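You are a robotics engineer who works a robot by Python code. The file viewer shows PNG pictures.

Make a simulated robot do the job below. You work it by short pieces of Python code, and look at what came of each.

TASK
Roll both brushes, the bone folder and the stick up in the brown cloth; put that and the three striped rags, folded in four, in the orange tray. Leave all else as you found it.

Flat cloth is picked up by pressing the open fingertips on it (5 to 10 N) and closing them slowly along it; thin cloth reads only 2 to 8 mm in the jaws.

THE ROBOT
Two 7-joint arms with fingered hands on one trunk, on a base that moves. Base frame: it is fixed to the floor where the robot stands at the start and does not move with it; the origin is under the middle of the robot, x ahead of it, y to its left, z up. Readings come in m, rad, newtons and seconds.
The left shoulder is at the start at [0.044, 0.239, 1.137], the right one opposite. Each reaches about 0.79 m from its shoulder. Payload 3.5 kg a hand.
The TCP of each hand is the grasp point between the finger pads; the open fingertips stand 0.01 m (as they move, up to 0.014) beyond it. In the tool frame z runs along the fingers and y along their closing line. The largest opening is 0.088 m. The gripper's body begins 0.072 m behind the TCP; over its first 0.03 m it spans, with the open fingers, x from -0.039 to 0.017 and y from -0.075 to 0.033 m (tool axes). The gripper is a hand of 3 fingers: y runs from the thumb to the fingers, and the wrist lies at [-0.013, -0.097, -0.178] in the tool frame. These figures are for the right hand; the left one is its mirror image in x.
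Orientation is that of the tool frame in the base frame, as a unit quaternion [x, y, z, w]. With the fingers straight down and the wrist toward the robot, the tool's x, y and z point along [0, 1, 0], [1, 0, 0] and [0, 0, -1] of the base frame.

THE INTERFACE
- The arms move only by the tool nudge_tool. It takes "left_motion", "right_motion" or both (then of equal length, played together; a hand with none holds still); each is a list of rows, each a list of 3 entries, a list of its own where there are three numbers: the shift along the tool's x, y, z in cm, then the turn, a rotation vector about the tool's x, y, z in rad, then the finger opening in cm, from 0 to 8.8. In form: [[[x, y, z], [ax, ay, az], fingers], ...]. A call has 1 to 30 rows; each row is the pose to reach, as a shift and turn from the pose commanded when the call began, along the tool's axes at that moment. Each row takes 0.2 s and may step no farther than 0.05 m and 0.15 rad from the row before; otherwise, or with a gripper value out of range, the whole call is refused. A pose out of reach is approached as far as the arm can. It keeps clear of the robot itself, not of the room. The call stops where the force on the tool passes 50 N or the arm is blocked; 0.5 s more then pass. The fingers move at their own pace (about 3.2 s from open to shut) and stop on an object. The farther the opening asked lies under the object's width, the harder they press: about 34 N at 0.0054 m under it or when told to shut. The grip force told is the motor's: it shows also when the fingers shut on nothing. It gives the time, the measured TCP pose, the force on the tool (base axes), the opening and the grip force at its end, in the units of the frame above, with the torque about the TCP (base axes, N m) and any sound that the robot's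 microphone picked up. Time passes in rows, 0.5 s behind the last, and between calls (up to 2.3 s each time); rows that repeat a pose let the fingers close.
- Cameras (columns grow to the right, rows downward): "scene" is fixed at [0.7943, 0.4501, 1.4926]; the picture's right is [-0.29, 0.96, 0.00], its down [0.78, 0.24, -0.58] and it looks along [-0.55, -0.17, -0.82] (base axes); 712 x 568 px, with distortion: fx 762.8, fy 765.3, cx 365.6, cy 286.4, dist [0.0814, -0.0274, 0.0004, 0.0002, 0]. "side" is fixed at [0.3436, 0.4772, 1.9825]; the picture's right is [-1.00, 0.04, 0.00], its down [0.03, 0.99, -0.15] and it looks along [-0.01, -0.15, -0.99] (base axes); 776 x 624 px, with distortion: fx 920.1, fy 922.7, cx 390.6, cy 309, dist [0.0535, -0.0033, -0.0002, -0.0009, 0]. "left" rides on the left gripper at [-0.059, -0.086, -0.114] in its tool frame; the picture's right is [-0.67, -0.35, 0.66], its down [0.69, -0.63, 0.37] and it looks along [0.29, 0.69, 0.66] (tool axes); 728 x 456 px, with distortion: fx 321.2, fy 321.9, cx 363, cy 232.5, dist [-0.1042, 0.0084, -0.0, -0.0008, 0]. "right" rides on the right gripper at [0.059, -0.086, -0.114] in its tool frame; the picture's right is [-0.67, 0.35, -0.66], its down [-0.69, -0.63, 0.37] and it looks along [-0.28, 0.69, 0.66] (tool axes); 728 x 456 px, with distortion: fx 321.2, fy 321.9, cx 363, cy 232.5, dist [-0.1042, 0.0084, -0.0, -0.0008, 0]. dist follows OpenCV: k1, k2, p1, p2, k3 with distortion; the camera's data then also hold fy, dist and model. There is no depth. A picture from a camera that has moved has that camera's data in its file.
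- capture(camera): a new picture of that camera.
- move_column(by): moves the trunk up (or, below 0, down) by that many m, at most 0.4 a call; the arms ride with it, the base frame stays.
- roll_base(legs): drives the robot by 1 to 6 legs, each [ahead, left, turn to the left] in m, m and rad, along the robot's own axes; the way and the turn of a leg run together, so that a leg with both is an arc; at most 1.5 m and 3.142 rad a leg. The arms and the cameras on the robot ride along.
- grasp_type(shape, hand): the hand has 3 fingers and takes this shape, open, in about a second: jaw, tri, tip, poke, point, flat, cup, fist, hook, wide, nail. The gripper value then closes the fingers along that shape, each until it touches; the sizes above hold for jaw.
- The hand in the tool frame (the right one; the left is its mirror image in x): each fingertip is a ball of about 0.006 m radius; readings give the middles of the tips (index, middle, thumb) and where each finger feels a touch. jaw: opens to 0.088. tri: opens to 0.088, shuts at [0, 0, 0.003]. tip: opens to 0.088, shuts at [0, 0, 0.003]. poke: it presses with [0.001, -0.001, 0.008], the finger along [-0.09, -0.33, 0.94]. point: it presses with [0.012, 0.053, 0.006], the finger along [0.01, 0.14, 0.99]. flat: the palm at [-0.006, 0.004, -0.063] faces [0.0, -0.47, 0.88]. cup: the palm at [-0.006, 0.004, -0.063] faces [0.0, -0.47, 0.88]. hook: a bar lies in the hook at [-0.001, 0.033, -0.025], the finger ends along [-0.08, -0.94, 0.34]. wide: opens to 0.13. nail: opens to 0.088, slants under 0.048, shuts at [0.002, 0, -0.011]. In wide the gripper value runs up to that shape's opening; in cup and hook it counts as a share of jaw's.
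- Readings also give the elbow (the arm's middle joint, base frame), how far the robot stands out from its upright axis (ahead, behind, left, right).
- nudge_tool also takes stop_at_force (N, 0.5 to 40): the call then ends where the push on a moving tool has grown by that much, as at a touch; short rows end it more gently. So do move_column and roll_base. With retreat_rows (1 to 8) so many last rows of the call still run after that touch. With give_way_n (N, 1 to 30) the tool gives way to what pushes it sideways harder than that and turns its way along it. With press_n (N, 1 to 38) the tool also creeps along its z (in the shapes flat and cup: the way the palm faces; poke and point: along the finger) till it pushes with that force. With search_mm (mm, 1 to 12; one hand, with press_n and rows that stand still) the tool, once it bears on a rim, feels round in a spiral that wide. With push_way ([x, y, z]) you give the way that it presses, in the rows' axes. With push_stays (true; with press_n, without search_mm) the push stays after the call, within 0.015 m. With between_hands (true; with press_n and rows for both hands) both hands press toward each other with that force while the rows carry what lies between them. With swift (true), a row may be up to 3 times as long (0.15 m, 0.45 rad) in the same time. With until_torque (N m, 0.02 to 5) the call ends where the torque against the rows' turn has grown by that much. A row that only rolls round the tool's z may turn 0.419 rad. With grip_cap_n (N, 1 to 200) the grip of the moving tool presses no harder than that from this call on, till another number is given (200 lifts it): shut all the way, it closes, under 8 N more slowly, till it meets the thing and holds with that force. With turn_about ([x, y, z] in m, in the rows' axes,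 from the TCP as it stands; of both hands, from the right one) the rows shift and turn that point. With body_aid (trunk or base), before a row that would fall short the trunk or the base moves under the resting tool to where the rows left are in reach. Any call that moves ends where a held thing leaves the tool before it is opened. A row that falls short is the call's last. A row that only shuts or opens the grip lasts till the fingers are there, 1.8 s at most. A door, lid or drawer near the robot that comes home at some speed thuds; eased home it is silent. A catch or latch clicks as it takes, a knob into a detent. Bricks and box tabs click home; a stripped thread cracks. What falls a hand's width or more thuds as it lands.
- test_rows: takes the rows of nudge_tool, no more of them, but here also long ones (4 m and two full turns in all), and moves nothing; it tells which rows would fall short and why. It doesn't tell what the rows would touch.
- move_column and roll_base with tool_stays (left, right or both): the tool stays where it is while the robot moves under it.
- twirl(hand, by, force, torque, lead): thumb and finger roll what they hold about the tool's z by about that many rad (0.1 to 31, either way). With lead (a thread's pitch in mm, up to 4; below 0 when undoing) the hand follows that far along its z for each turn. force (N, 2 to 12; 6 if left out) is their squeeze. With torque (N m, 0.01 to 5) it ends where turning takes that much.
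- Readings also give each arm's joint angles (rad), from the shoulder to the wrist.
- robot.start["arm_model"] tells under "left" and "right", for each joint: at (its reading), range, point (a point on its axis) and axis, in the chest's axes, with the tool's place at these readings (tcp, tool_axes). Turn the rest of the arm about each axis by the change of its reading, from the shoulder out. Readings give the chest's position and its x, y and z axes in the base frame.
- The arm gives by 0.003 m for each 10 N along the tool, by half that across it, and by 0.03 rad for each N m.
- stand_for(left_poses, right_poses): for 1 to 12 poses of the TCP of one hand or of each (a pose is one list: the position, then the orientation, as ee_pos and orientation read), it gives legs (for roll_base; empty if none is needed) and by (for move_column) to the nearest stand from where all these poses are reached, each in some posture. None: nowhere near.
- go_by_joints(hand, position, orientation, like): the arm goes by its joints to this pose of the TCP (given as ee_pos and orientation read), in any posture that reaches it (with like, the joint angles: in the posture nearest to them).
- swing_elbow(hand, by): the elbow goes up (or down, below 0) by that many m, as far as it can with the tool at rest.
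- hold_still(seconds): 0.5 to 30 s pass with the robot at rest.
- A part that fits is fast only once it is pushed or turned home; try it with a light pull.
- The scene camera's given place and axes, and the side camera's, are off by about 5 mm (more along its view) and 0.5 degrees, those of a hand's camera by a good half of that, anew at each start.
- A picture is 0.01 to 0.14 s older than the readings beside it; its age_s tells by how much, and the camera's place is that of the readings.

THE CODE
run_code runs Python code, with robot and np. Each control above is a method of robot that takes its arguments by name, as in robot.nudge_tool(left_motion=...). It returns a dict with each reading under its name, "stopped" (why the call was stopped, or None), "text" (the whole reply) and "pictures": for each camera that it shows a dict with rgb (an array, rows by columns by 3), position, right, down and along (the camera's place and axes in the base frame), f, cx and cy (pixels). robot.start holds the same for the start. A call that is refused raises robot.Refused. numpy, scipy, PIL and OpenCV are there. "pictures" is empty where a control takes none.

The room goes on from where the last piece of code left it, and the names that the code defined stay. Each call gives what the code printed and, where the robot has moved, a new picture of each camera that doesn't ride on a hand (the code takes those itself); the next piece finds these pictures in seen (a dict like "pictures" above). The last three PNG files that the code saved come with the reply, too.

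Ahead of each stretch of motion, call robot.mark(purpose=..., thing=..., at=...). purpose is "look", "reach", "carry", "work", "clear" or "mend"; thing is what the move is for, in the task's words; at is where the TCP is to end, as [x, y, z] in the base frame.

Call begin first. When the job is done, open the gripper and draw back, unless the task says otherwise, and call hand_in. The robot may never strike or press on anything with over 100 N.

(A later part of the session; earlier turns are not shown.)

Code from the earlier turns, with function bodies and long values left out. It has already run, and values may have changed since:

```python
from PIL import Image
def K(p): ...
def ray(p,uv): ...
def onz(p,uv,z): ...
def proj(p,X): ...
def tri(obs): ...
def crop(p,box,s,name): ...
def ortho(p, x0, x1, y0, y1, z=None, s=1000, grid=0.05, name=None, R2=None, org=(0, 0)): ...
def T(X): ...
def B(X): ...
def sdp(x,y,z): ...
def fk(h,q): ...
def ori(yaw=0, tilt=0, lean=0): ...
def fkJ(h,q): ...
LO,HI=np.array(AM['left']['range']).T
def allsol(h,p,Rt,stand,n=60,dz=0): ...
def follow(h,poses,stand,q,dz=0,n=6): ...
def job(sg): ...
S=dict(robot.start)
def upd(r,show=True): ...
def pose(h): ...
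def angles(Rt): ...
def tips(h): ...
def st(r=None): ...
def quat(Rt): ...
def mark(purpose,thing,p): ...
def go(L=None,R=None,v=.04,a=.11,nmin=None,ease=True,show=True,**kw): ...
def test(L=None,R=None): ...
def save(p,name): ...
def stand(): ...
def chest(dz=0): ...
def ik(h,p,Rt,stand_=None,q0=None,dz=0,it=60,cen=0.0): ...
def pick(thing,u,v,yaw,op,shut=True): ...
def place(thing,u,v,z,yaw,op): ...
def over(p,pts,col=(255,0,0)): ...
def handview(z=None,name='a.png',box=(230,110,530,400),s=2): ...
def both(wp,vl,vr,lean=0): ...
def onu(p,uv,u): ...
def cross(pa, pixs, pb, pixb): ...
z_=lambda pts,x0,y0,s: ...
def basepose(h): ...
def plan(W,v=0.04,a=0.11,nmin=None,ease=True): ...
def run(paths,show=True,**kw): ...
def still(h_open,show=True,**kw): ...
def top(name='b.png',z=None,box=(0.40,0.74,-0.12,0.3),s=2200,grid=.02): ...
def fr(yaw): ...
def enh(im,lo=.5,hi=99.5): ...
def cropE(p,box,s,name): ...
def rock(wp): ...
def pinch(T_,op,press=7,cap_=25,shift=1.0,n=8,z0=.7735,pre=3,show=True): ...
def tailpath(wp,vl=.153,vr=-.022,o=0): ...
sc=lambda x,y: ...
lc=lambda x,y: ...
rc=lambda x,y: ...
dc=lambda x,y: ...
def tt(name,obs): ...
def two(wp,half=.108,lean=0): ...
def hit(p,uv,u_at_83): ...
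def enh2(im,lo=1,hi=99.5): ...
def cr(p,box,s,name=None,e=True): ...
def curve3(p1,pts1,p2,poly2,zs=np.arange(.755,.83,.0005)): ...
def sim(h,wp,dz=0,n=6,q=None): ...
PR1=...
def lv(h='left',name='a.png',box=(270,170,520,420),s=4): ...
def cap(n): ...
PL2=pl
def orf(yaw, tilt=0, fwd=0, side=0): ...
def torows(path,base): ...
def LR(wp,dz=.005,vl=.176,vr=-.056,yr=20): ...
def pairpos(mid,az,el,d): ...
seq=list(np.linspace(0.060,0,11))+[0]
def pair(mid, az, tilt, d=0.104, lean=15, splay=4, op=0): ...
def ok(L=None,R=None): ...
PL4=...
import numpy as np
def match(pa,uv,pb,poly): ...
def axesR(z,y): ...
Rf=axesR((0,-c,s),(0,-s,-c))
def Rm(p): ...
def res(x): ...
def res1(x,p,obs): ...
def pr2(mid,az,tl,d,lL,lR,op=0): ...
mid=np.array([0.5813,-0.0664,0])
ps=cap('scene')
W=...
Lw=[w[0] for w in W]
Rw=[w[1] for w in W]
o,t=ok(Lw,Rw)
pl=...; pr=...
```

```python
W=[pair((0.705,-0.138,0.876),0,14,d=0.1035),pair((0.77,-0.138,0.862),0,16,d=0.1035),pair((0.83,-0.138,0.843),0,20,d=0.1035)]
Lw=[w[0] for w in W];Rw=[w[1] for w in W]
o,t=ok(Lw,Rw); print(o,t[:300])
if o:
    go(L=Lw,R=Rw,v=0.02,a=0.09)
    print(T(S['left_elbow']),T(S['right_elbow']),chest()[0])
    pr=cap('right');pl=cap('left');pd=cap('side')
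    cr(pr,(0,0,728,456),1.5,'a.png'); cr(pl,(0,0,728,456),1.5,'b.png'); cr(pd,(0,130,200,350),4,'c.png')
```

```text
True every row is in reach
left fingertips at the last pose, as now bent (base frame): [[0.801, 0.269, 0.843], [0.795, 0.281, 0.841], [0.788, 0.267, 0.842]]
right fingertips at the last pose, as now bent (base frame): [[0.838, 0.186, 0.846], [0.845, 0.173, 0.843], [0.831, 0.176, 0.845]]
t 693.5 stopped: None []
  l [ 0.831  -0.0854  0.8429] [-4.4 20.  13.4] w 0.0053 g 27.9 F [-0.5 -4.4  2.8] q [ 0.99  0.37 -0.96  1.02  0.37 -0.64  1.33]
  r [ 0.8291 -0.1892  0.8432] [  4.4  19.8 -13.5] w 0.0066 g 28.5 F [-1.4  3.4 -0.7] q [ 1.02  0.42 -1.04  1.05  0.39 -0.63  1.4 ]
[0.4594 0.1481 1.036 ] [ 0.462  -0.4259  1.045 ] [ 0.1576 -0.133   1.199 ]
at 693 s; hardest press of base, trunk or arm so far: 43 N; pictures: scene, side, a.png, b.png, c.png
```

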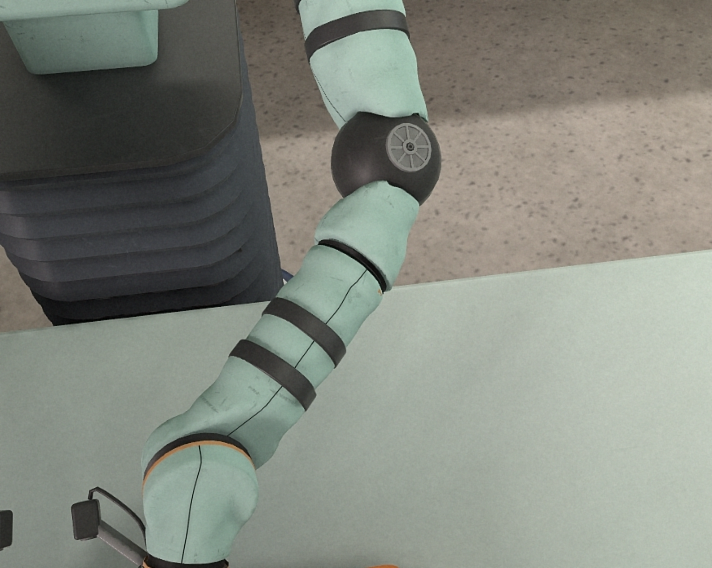

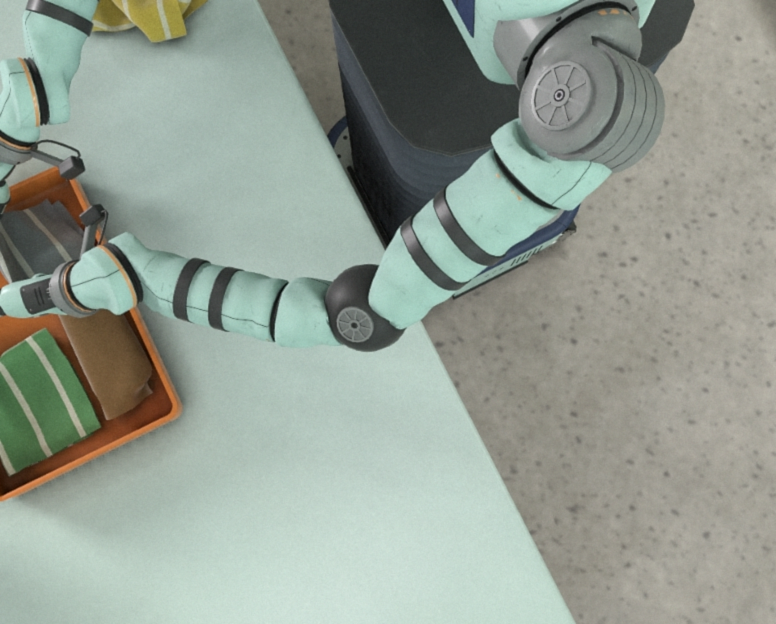

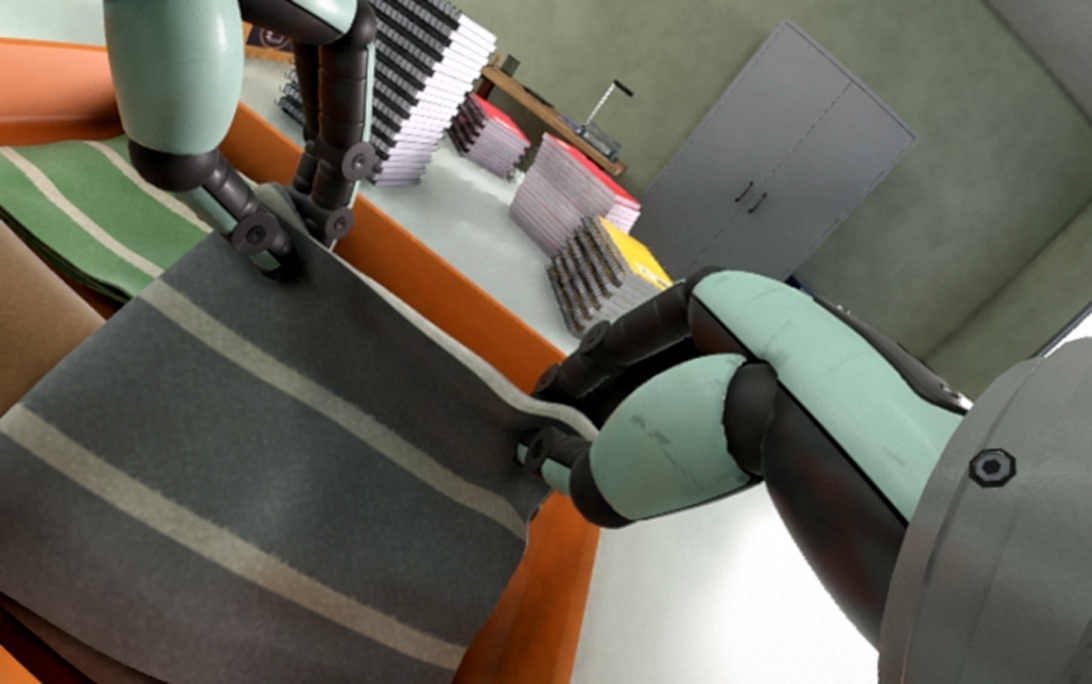

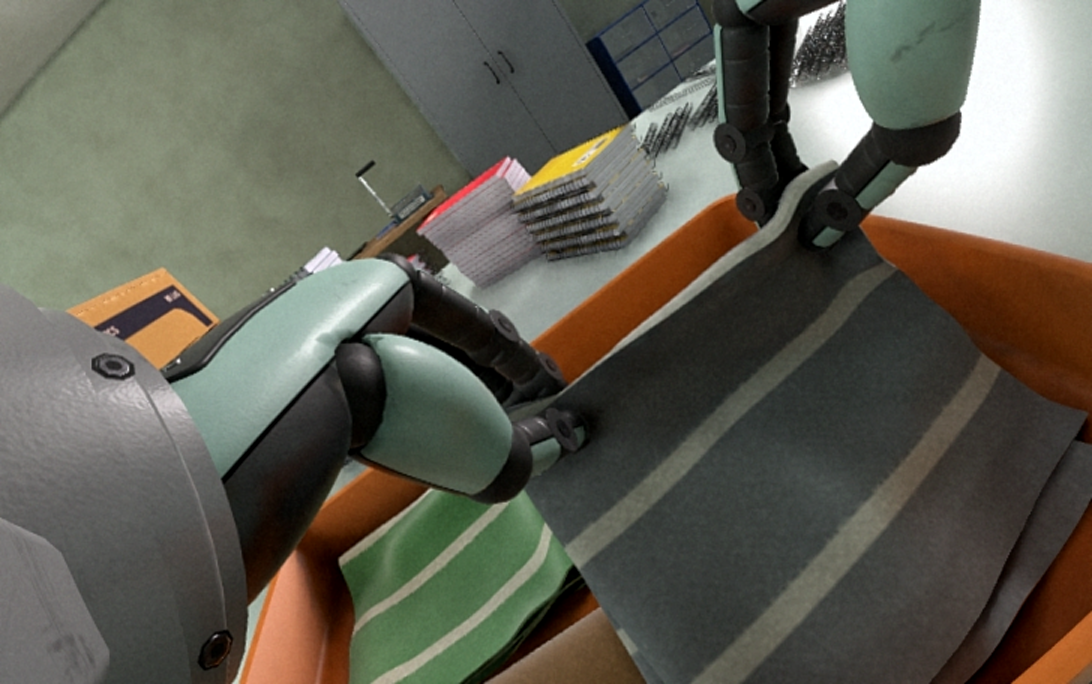

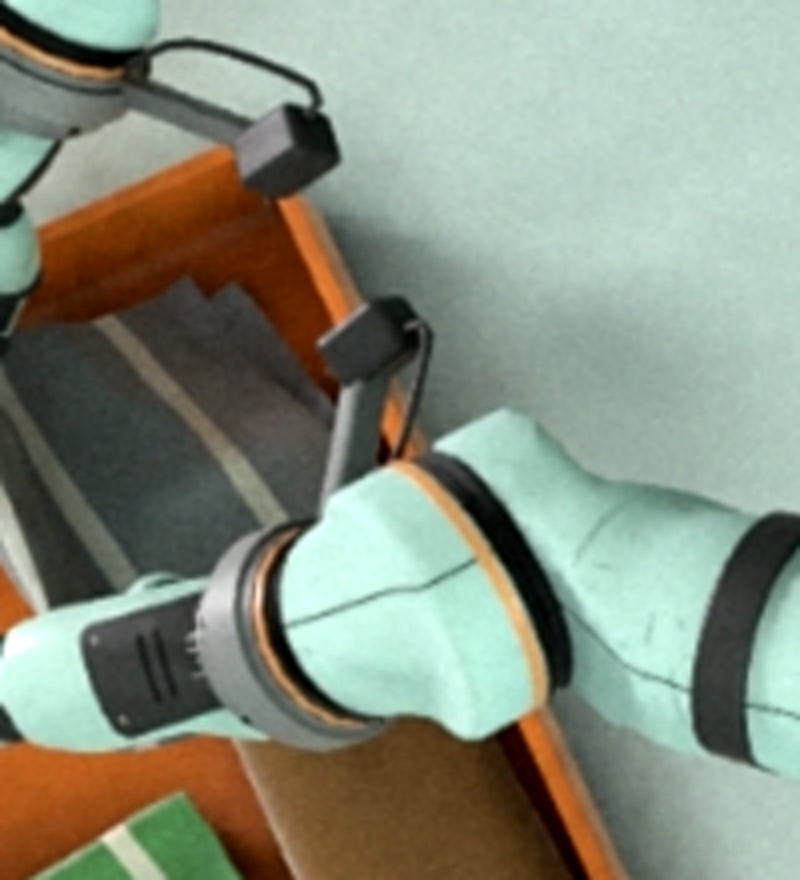

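```python
st()
print(chest())
print(seq)
```

```text
l [ 0.831  -0.0854  0.8429] [-4.4 20.  13.4] w 0.0053 g 27.9 F [-0.5 -4.4  2.8] q [ 0.99  0.37 -0.96  1.02  0.37 -0.64  1.33]
  r [ 0.8291 -0.1892  0.8432] [  4.4  19.8 -13.5] w 0.0066 g 28.5 F [-1.4  3.4 -0.7] q [ 1.02  0.42 -1.04  1.05  0.39 -0.63  1.4 ]
(array([ 0.1576, -0.133 ,  1.199 ]), array([[ 0.9959,  0.0014,  0.0906],
       [-0.0014,  1.    , -0.0001],
       [-0.0906, -0.0001,  0.9959]]))
[np.float64(0.06), np.float64(0.054), np.float64(0.048), np.float64(0.041999999999999996), np.float64(0.036), np.float64(0.03), np.float64(0.023999999999999994), np.float64(0.017999999999999995), np.float64(0.011999999999999997), np.float64(0.005999999999999998), np.float64(0.0), 0]
at 693 s; hardest press of base, trunk or arm so far: 43 N; pictures: none, as the robot has not moved
```

```python
ps=cap('scene'); cr(ps,(0,100,500,568),2,'a.png')
p=top('b.png',z=0.78,box=(0.40,1.02,-0.42,0.2),s=1500)
pr=cap('right'); pl=cap('left')
Image.fromarray(np.vstack([enh2(pl['rgb']),enh2(pr['rgb'])])).save('c.png')
```

```text
at 693 s; hardest press of base, trunk or arm so far: 43 N; pictures: a.png, b.png, c.png
```

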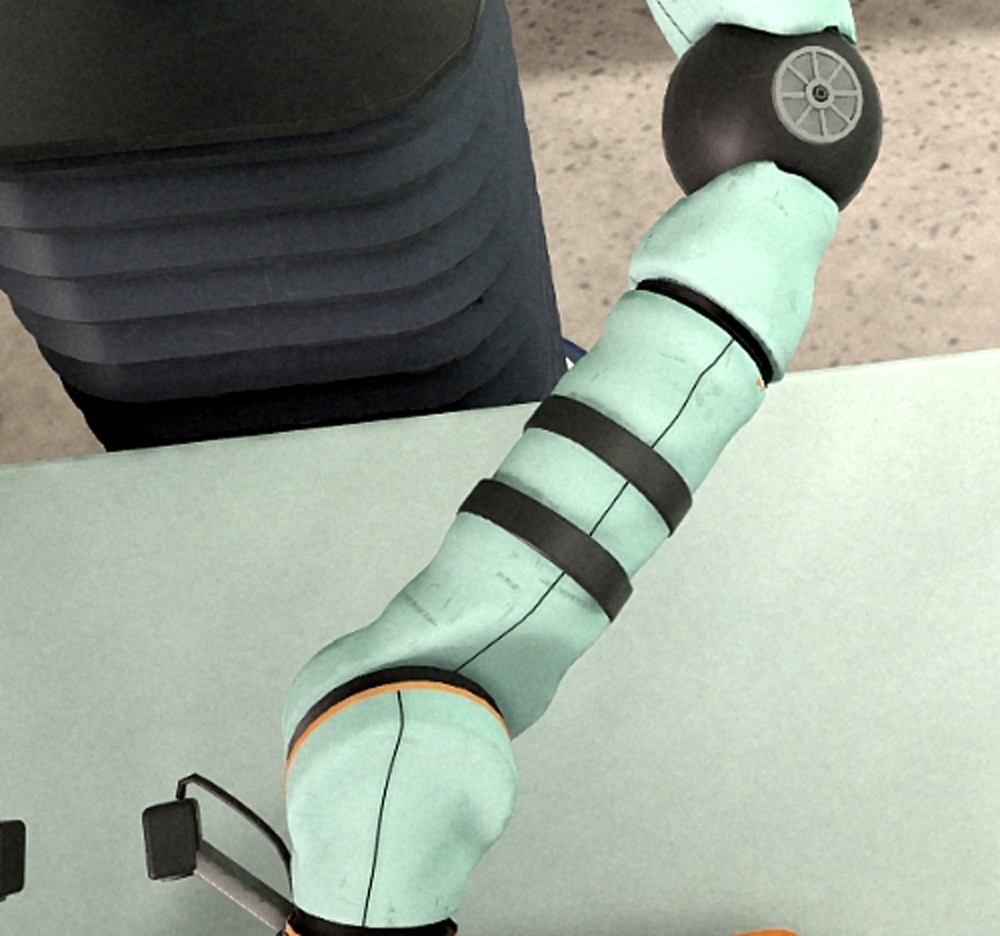

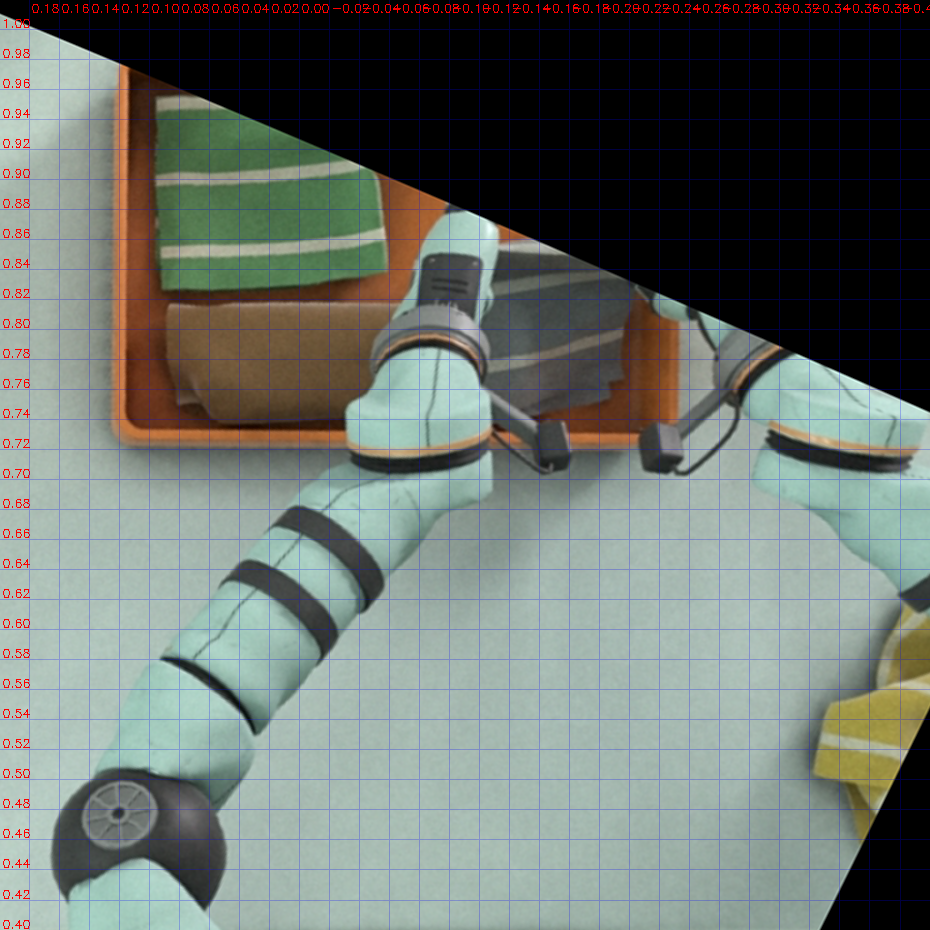

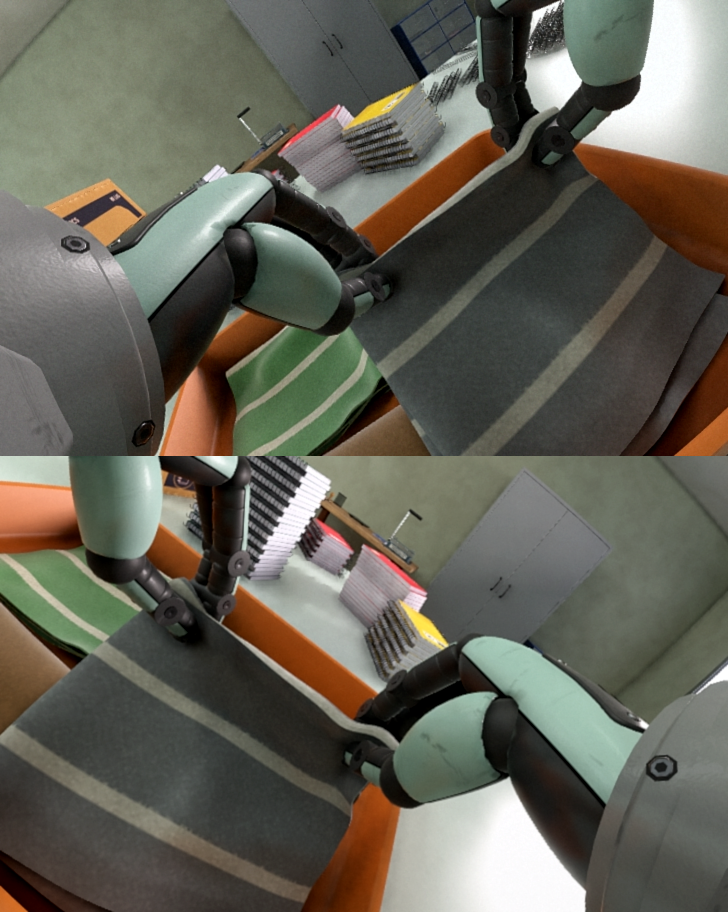

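```python
print(T(S['right_elbow']),T(S['left_elbow']))
mark('carry','grey striped rag',(0.917,-0.138,0.786))
r=robot.move_column(by=-0.093,tool_stays='both');upd(r)
print(T(S['right_elbow']),T(S['left_elbow']),chest()[0])
W=[pair((0.885,-0.138,0.82),0,14,d=0.1035),pair((0.906,-0.138,0.80),0,12,d=0.1035),pair((0.917,-0.138,0.786),0,10,d=0.1035)]
L=[w[0] for w in W];R=[w[1] for w in W]
print(ok(L,R))
```

```text
[ 0.462  -0.4259  1.045 ] [0.4594 0.1481 1.036 ]
t 695.6 stopped: None []
  l [ 0.8303 -0.0849  0.8428] [-4.3 20.  13.3] w 0.0053 g 27.9 F [-0.4 -3.7  1.6] q [ 1.1   0.58 -0.87  1.48  0.6  -1.05  1.42]
  r [ 0.8288 -0.1889  0.8446] [  4.5  20.  -13.5] w 0.0066 g 28.1 F [-0.4  3.5  0.3] q [ 1.15  0.64 -0.95  1.5   0.62 -1.02  1.48]
[ 0.4976 -0.4753  0.975 ] [0.4937 0.1961 0.958 ] [ 0.1902 -0.1331  1.1026]
(True, 'every row is in reach\nleft fingertips at the last pose, as now bent (base frame): [[0.88, 0.304, 0.784], [0.873, 0.316, 0.783], [0.868, 0.303, 0.786]]\nright fingertips at the last pose, as now bent (base frame): [[0.919, 0.222, 0.786], [0.924, 0.209, 0.783], [0.911, 0.212, 0.786]]')
at 696 s; hardest press of base, trunk or arm so far: 43 N; pictures: scene, side
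```

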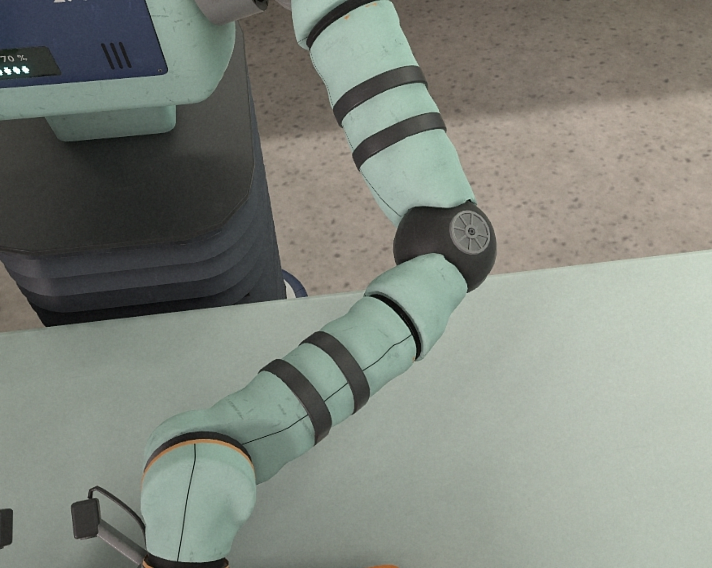

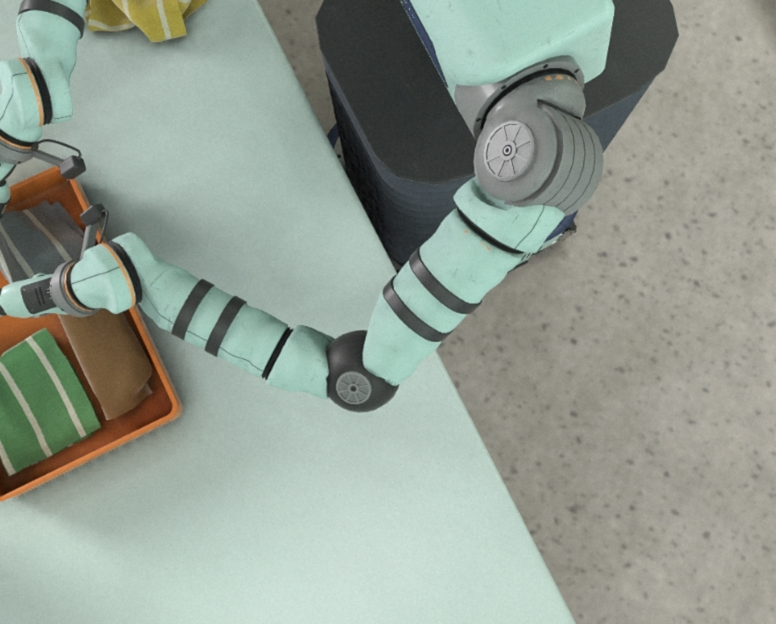

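```python
go(L=L,R=R,v=0.02)
print(T(S['right_elbow']),T(S['left_elbow']))
pr=cap('right'); pl=cap('left')
Image.fromarray(np.vstack([enh2(pl['rgb']),enh2(pr['rgb'])])).save('c.png')
```

```text
t 697.5 stopped: None []
  l [ 0.9201 -0.0864  0.7842] [-4.2 10.  14.2] w 0.0053 g 27.7 F [-1.4 -2.2  2.4] q [ 1.41  0.22 -0.9   0.41  1.11 -0.6   0.64]
  r [ 0.9203 -0.1894  0.7845] [  4.1  10.1 -14.7] w 0.0063 g 28.1 F [-1.3  0.   0.5] q [ 1.41  0.26 -1.    0.45  1.19 -0.59  0.66]
[ 0.532  -0.3458  1.009 ] [0.5312 0.0676 1.008 ]
at 698 s; hardest press of base, trunk or arm so far: 43 N; pictures: scene, side, c.png
```

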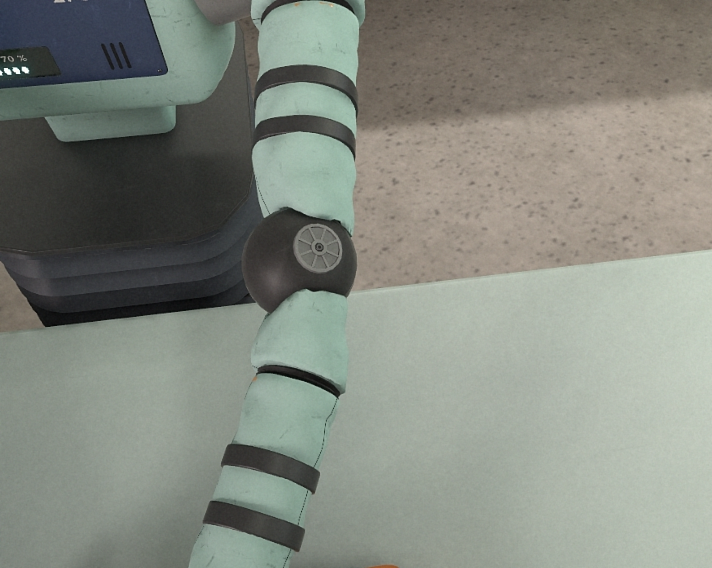

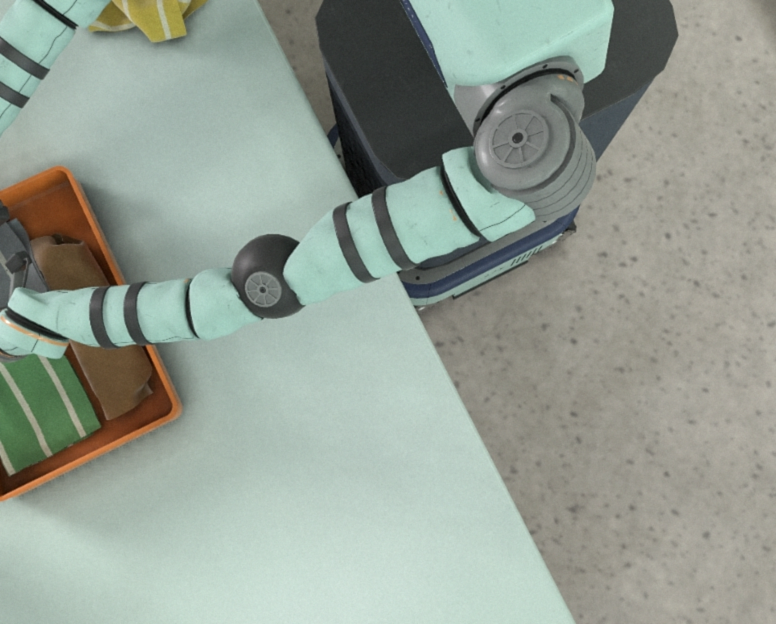

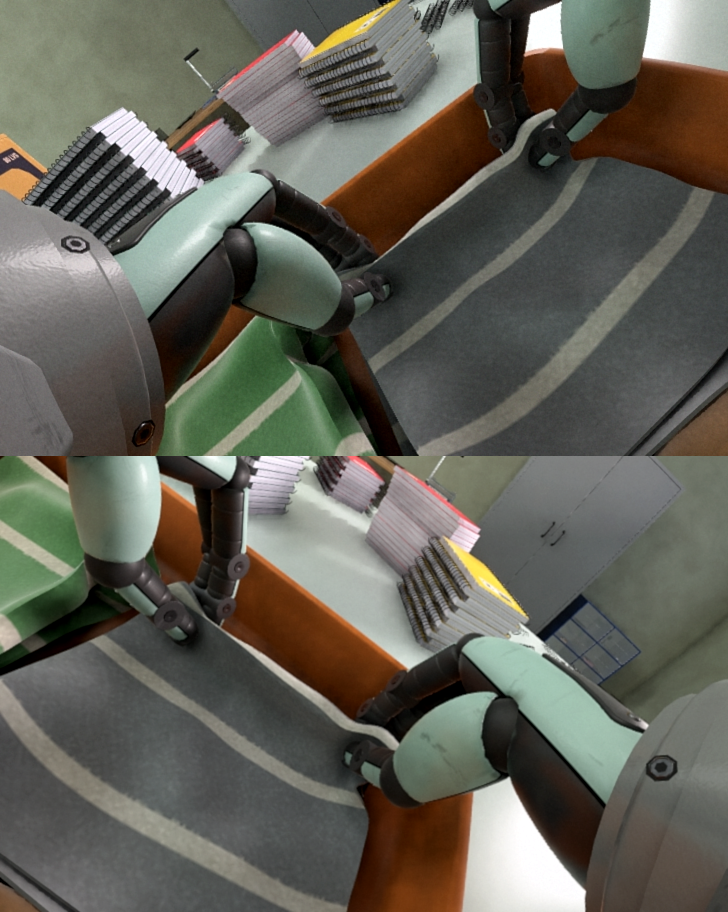

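```python
mark('clear','grey striped rag',(0.90,-0.138,0.89))
W=[pair((0.928,-0.138,0.794),0,26,d=0.1035,op=0.026),pair((0.934,-0.138,0.825),0,28,d=0.1035,op=0.026),pair((0.90,-0.138,0.89),0,26,d=0.12,op=0.026)]
L=[w[0] for w in W];R=[w[1] for w in W]
print(ok(L,R)[0])
still({'left':[0.012,0.018,0.024],'right':[0.012,0.018,0.024]})
go(L=L,R=R,v=0.025)
print(T(S['right_elbow']),T(S['left_elbow']))
pr=cap('right'); pl=cap('left')
Image.fromarray(np.vstack([enh2(pl['rgb']),enh2(pr['rgb'])])).save('c.png')
```

```text
True
t 699.6 stopped: None []
  l [ 0.9202 -0.0866  0.784 ] [-4.2 10.  14.2] w 0.0213 g 0.1 F [-1.3 -1.5  2.3] q [ 1.41  0.22 -0.91  0.41  1.11 -0.6   0.64]
  r [ 0.9205 -0.1894  0.784 ] [  4.   10.1 -14.7] w 0.0227 g 0.0 F [-1.3 -0.5 -0.1] q [ 1.41  0.26 -1.    0.45  1.18 -0.59  0.66]
t 701.6 stopped: None []
  l [ 0.8974 -0.0775  0.8905] [-4.4 25.8 13. ] w 0.0238 g 0.0 F [ 0.9 -0.5  0.6] q [ 1.25  0.54 -0.86  1.23  0.6  -0.86  1.28]
  r [ 0.8976 -0.1988  0.8911] [  4.   26.  -13.1] w 0.0245 g 0.0 F [-1.1  1.4  0.8] q [ 1.28  0.6  -0.95  1.25  0.61 -0.83  1.35]
[ 0.5192 -0.4523  1.005 ] [0.5185 0.1737 0.993 ]
at 702 s; hardest press of base, trunk or arm so far: 43 N; pictures: scene, side, c.png
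```

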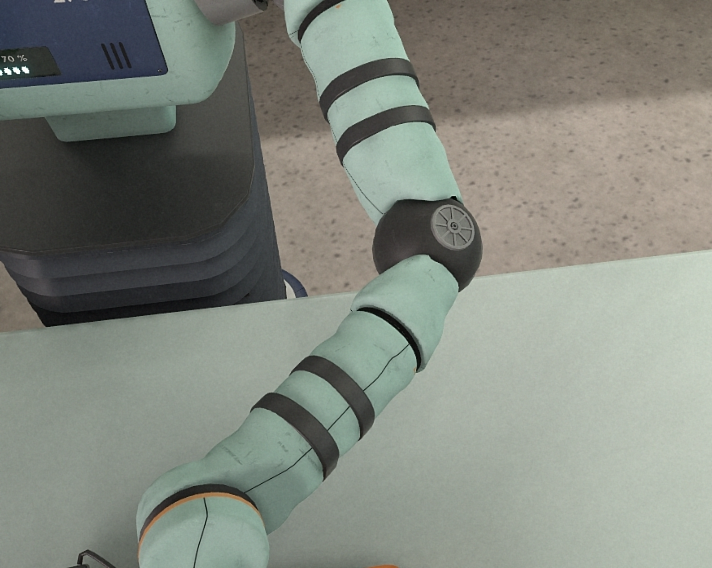

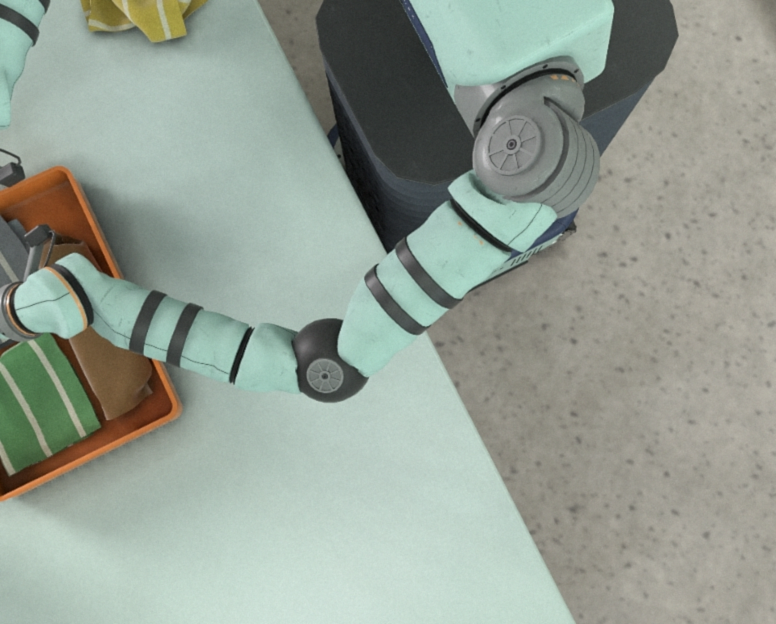

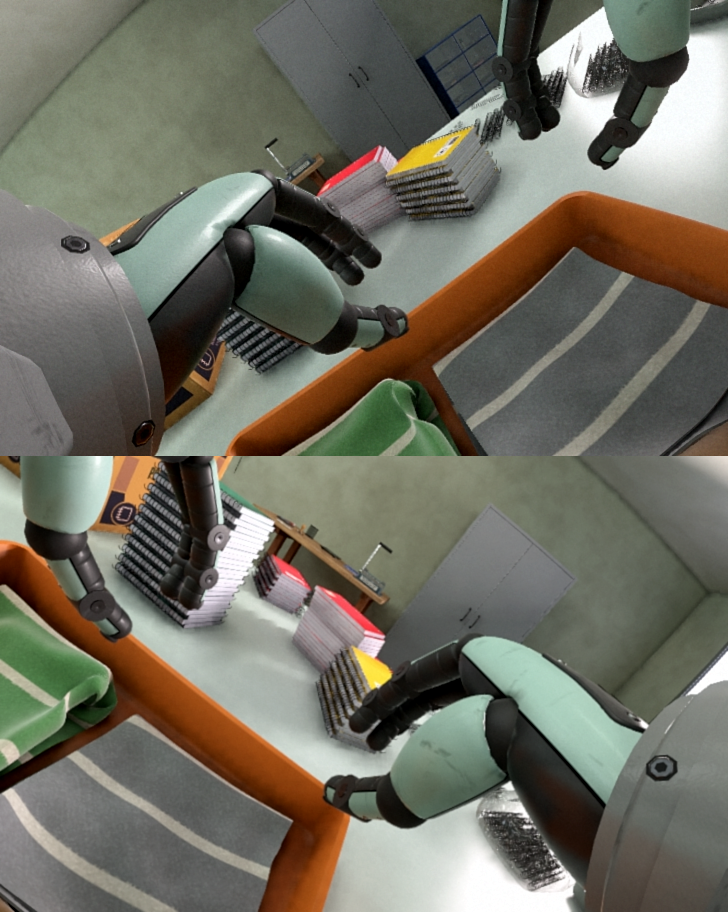

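```python
for n in ['p0','PL2','PL4','PR1']:
    p=globals()[n]; print(n,T(p['position']).round(3),p['rgb'].shape, T(p['along']).round(2))
print(Rf)
ims=[]
for n in ['p0','PL2','PL4','PR1']:
    p=globals()[n]
    c=proj(p,B([0.545,-0.43,0.78])); print(n,c)
```

```text
p0 [0.509 0.289 1.982] (624, 776, 3) [-0.07 -0.13 -0.99]
PL2 [ 0.5   -0.025  1.04 ] (456, 728, 3) [ 0.15 -0.99 -0.06]
PL4 [ 0.575 -0.205  0.975] (456, 728, 3) [ 0.74 -0.37 -0.56]
PR1 [ 0.476 -0.352  1.033] (456, 728, 3) [ 0.81  0.02 -0.59]
[[-1.      0.      0.    ]
 [-0.     -0.3746 -0.9272]
 [ 0.     -0.9272  0.3746]]
p0 [[131.9429 -10.177 ]]
PL2 [[498.1616 341.7921]]
PL4 [[721.3131 115.6037]]
PR1 [[356.3308 499.0876]]
at 702 s; hardest press of base, trunk or arm so far: 43 N; pictures: none, as the robot has not moved
```

```python
a=cr(PL2,(440,290,580,390),7,'a.png')
b=cr(PL4,(580,20,728,220),5,'b.png')
c=cr(PR1,(200,330,520,456),3.5,'c.png')
```

```text
at 702 s; hardest press of base, trunk or arm so far: 43 N; pictures: a.png, b.png, c.png
```

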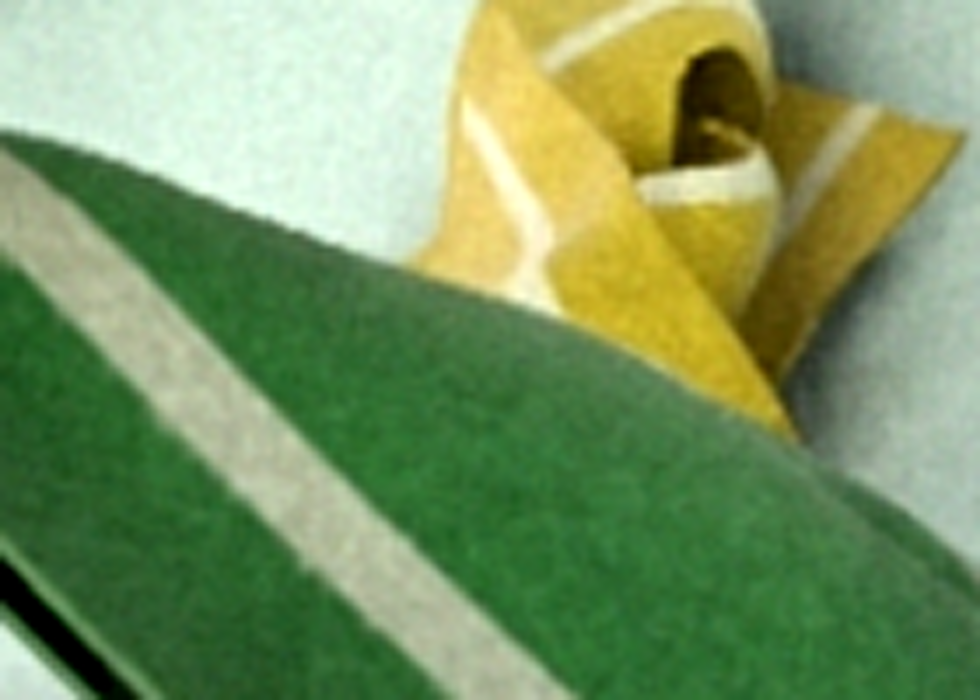

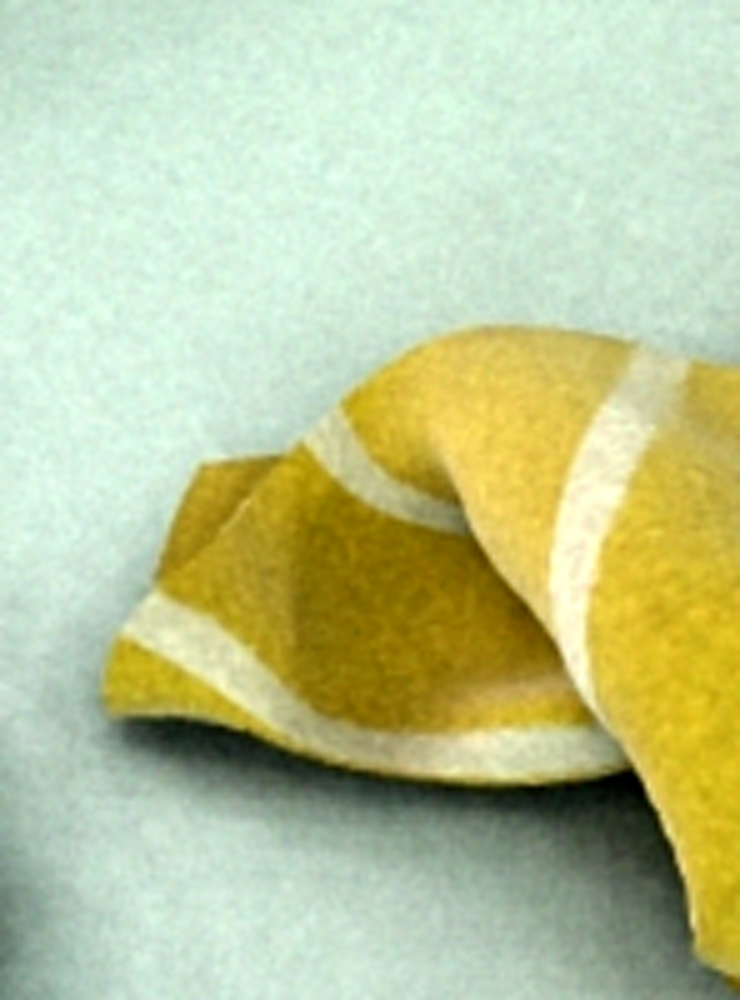

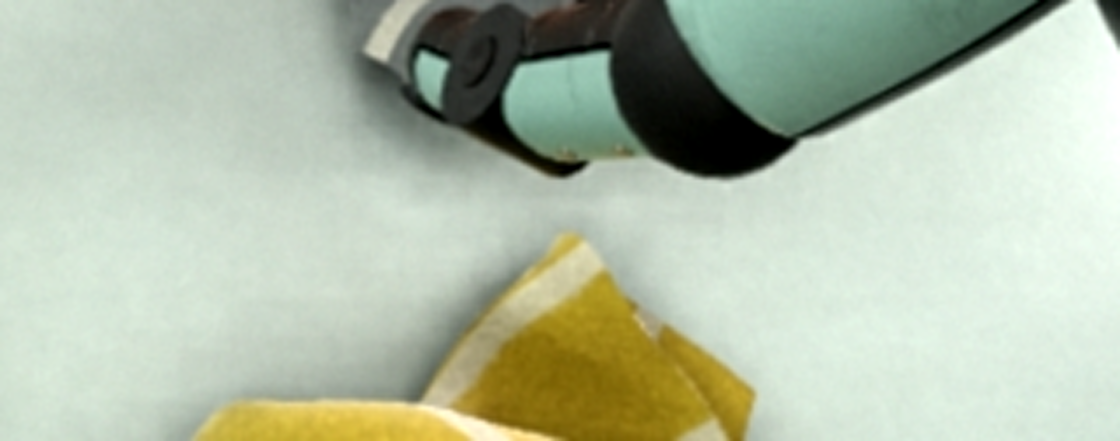

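```python
def camat(h,p,Rt):
    sx=1 if h=='right' else -1
    pos=np.array([0.059*sx,-0.086,-0.114]); 
    right=np.array([-0.67,0.35,-0.66]) if h=='right' else np.array([-0.67,-0.35,0.66])
    down=np.array([-0.69,-0.63,0.37]) if h=='right' else np.array([0.69,-0.63,0.37])
    along=np.array([-0.28*sx,0.69,0.66])
    q=dict(PR1 if h=='right' else PL2)
    q['position']=B(np.array(p)+Rt@pos); q['right']=B(Rt@right); q['down']=B(Rt@down); q['along']=B(Rt@along)
    return q
pts=np.array([[0.505,-0.343,0.79],[0.625,-0.385,0.77],[0.455,-0.365,0.762],[0.55,-0.52,0.77],[0.47,-0.5,0.77],[0.62,-0.48,0.77]])
for h,p,Rt in [('right',(0.52,-0.39,0.96),ori(-20,0,0)),('right',(0.50,-0.38,0.94),ori(-20,0,0)),('left',(0.56,-0.17,0.93),ori(-90,10,0)),('left',(0.58,-0.16,0.95),ori(-85,5,0))]:
    q=camat(h,p,Rt); print(h,T(q['position']).round(3),proj(q,np.array([B(x) for x in pts])).round(0).tolist())
sim('right',[((0.72,-0.30,0.98),ori(-10,15,-5),0.044),((0.51,-0.385,0.95),ori(-20,0,0),0.044),((0.465,-0.315,0.82),ori(-30,30,0),0.044),((0.495,-0.345,0.79),ori(-30,42,0),0.044)],dz=0.093)
sim('left',[((0.74,-0.09,0.98),ori(-40,18,5),0.044),((0.57,-0.16,0.95),ori(-85,8,0),0.044)],dz=0.093)
```

```text
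right [ 0.459 -0.305  1.074] [[161.0, 342.0], [244.0, 242.0], [159.0, 416.0], [336.0, 348.0], [309.0, 423.0], [317.0, 279.0]]
right [ 0.439 -0.295  1.054] [[189.0, 317.0], [266.0, 223.0], [186.0, 393.0], [356.0, 330.0], [332.0, 404.0], [337.0, 263.0]]
left [ 0.501 -0.066  1.027] [[456.0, 197.0], [383.0, 255.0], [492.0, 170.0], [391.0, 172.0], [432.0, 138.0], [368.0, 215.0]]
left [ 0.513 -0.07   1.056] [[475.0, 169.0], [397.0, 223.0], [510.0, 143.0], [405.0, 139.0], [448.0, 106.0], [381.0, 182.0]]
r [ 0.72 -0.3   0.98] [-10.  15.  -5.] [ 0.92  0.84 -0.71  2.08  0.89 -1.84  1.83] 0.0 [ 0.45 -0.55  1.05]
r [ 0.51  -0.385  0.95 ] [-20.  -0.  -0.] [ 0.34 -0.06  0.04  2.46  0.88 -2.81  1.39] 0.051 [ 0.3  -0.35  0.89]
r [ 0.465 -0.315  0.82 ] [-30.  30.   0.] [-0.7  -0.25 -0.54  2.21 -1.29 -0.75  1.38] 0.0 [ 0.03 -0.27  0.98]
r [ 0.495 -0.345  0.79 ] [-30.  42.  -0.] [-0.46  0.   -0.5   1.99 -1.45 -0.97  1.89] 0.0 [ 0.06 -0.36  0.93]
l [ 0.74 -0.09  0.98] [-40.  18.   5.] [ 1.28  0.93 -1.13  1.8   1.09 -0.74  0.86] 0.0 [0.49 0.27 1.14]
l [ 0.57 -0.16  0.95] [-85.   8.   0.] [ 1.43  0.86 -1.35  2.02  1.57 -0.75  0.17] 0.0 [0.52 0.24 1.16]
at 702 s; hardest press of base, trunk or arm so far: 43 N; pictures: none, as the robot has not moved
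```

```python
mark('clear','grey striped rag',(0.90,-0.138,0.985))
r=robot.move_column(by=0.095);upd(r); print(chest()[0])
for wp in [[((0.72,-0.30,0.97),ori(-5,15,-15),0.044),((0.55,-0.38,0.92),ori(-10,0,-15),0.044),((0.47,-0.315,0.82),ori(-25,30,-10),0.044),((0.495,-0.345,0.79),ori(-25,42,-10),0.044)],
           [((0.72,-0.30,0.97),ori(-5,15,-15),0.044),((0.55,-0.38,0.90),ori(0,0,-20),0.044),((0.47,-0.33,0.82),ori(0,30,-10),0.044),((0.495,-0.355,0.79),ori(0,42,-10),0.044)]]:
    sim('right',wp); print(ok(R=wp))
    q=camat('right',wp[1][0],wp[1][1]); print(T(q['position']).round(3),proj(q,np.array([B(x) for x in pts])).round(0).tolist())
print(LO,HI)
```

```text
t 703.3 stopped: None []
  l [ 0.8981 -0.0781  0.9838] [-4.5 25.5 13. ] w 0.0238 g 0.0 F [-1.3 -1.5  2. ] q [ 1.1   0.24 -0.43  0.94  0.52 -0.79  0.78]
  r [ 0.8988 -0.198   0.9838] [  4.4  25.7 -12.7] w 0.0245 g 0.0 F [-1.5  1.   0.9] q [ 1.1   0.29 -0.5   0.95  0.55 -0.78  0.82]
[ 0.1576 -0.1331  1.2012]
r [ 0.72 -0.3   0.97] [ -5.  15. -15.] [ 0.57  0.51 -0.32  1.92  0.75 -1.52  1.22] 0.0 [ 0.37 -0.5   0.98]
r [ 0.55 -0.38  0.92] [-10.  -0. -15.] [ 0.09  0.71 -0.13  2.37  1.05 -1.76  1.42] 0.0 [ 0.23 -0.57  0.97]
r [ 0.47  -0.315  0.82 ] [-25.  30. -10.] [-0.38  0.37 -0.71  2.22 -0.75 -1.22  1.75] 0.0 [ 0.07 -0.46  0.93]
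r [ 0.495 -0.345  0.79 ] [-25.  42. -10.] [-0.33  0.41 -0.68  1.97 -1.11 -1.12  2.09] 0.0 [ 0.09 -0.48  0.93]
(True, 'every row is in reach\nright fingertips at the last pose, as now bent (base frame): [[0.608, -0.101, 0.803], [0.61, -0.115, 0.801], [0.581, -0.107, 0.776]]')
[ 0.47  -0.338  1.045] [[205.0, 401.0], [305.0, 292.0], [200.0, 489.0], [412.0, 418.0], [379.0, 513.0], [388.0, 334.0]]
r [ 0.72 -0.3   0.97] [ -5.  15. -15.] [ 0.57  0.51 -0.32  1.92  0.75 -1.52  1.22] 0.0 [ 0.37 -0.5   0.98]
r [ 0.55 -0.38  0.9 ] [  0.  -0. -20.] [ 0.03  0.79 -0.11  2.27  1.13 -1.43  1.11] 0.0 [ 0.21 -0.59  0.98]
r [ 0.47 -0.33  0.82] [  0.  30. -10.] [-0.56  0.33 -0.32  2.26 -0.13 -0.45  0.67] 0.0 [ 0.03 -0.45  0.96]
r [ 0.495 -0.355  0.79 ] [ -0.  42. -10.] [-0.52  0.23 -0.2   1.98 -0.35  0.05  0.58] 0.0 [ 0.04 -0.43  0.94]
(True, 'every row is in reach\nright fingertips at the last pose, as now bent (base frame): [[0.609, -0.104, 0.803], [0.616, -0.116, 0.801], [0.586, -0.121, 0.776]]')
[ 0.464 -0.364  1.027] [[214.0, 391.0], [335.0, 297.0], [197.0, 486.0], [440.0, 449.0], [389.0, 551.0], [420.0, 353.0]]
[-1.1519 -0.4014 -2.5656  0.0349 -2.8623 -2.8623 -3.002 ] [2.9671 2.5656 2.5656 2.5133 2.8623 2.8623 3.002 ]
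at 703 s; hardest press of base, trunk or arm so far: 43 N; pictures: scene, side
```

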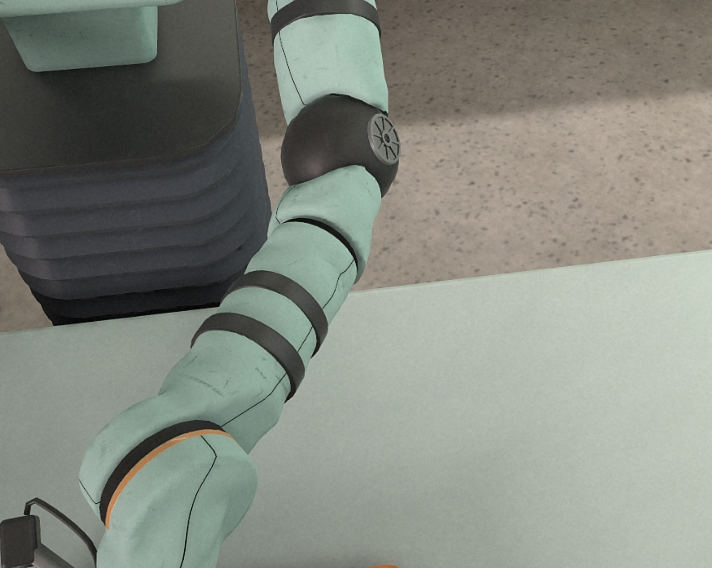

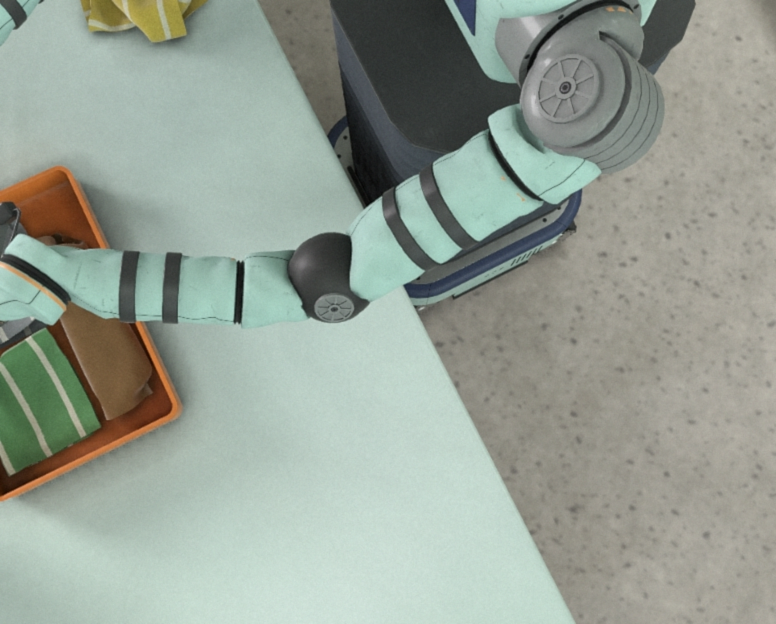

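```python
R=[((0.71,-0.29,0.95),ori(-5,14,-14),0.044),((0.52,-0.375,0.895),ori(-14,2,-12),0.044)]
L=[((0.74,-0.10,0.965),ori(-42,18,8),0.044),((0.58,-0.17,0.915),ori(-82,8,0),0.044)]
sim('right',R);sim('left',L)
q=camat('right',R[1][0],R[1][1]); print(T(q['position']).round(3),proj(q,np.array([B(x) for x in pts])).round(0).tolist())
q=camat('left',L[1][0],L[1][1]); print(T(q['position']).round(3),proj(q,np.array([B(x) for x in pts])).round(0).tolist())
o=ok(L,R);print(o)
if o[0]:
    mark('reach','yellow striped rag',(0.50,-0.35,0.79))
    go(L=L,R=R,v=0.045,a=0.125)
    print(T(S['right_elbow']),T(S['left_elbow']))
    YR=cap('right'); YL=cap('left'); YS=cap('side')
    Image.fromarray(np.vstack([enh2(YL['rgb']),enh2(YR['rgb'])])).save('c.png')
```

```text
r [ 0.71 -0.29  0.95] [ -5.  14. -14.] [ 0.54  0.48 -0.35  1.92  0.69 -1.52  1.24] 0.0 [ 0.36 -0.49  0.97]
r [ 0.52  -0.375  0.895] [-14.   2. -12.] [-0.04  0.62 -0.2   2.45  0.8  -1.77  1.44] 0.0 [ 0.19 -0.55  0.95]
l [ 0.74  -0.1    0.965] [-42.  18.   8.] [ 0.87  0.52 -0.58  1.53  1.27 -1.06  0.32] 0.0 [0.44 0.2  1.03]
l [ 0.58  -0.17   0.915] [-82.   8.  -0.] [ 0.86  0.51 -0.83  1.78  1.53 -1.26  0.02] 0.0 [0.43 0.2  1.02]
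[ 0.441 -0.32   1.016] [[227.0, 357.0], [313.0, 255.0], [223.0, 450.0], [422.0, 374.0], [399.0, 465.0], [393.0, 296.0]]
[ 0.508 -0.078  1.016] [[480.0, 159.0], [396.0, 216.0], [521.0, 133.0], [411.0, 129.0], [458.0, 94.0], [383.0, 174.0]]
(True, 'every row is in reach\nleft fingertips at the last pose, as now bent (base frame): [[0.604, 0.069, 0.916], [0.616, 0.076, 0.916], [0.588, 0.103, 0.91]]\nright fingertips at the last pose, as now bent (base frame): [[0.646, -0.114, 0.895], [0.648, -0.128, 0.892], [0.61, -0.127, 0.893]]')
t 706.2 stopped: None []
  l [ 0.5796 -0.1708  0.916 ] [-81.6   7.9  -0.3] w 0.0409 g 0.0 F [ 0.3 -0.1  1.7] q [ 0.85  0.5  -0.83  1.78  1.51 -1.28  0.04]
  r [ 0.5187 -0.3764  0.8962] [-13.9   2.1 -12.2] w 0.0423 g 0.1 F [-0.7 -0.2  1.3] q [-0.05  0.58 -0.16  2.45  0.82 -1.78  1.39]
[ 0.1831 -0.5339  0.943 ] [0.4325 0.1946 1.022 ]
at 706 s; hardest press of base, trunk or arm so far: 43 N; pictures: scene, side, c.png
```

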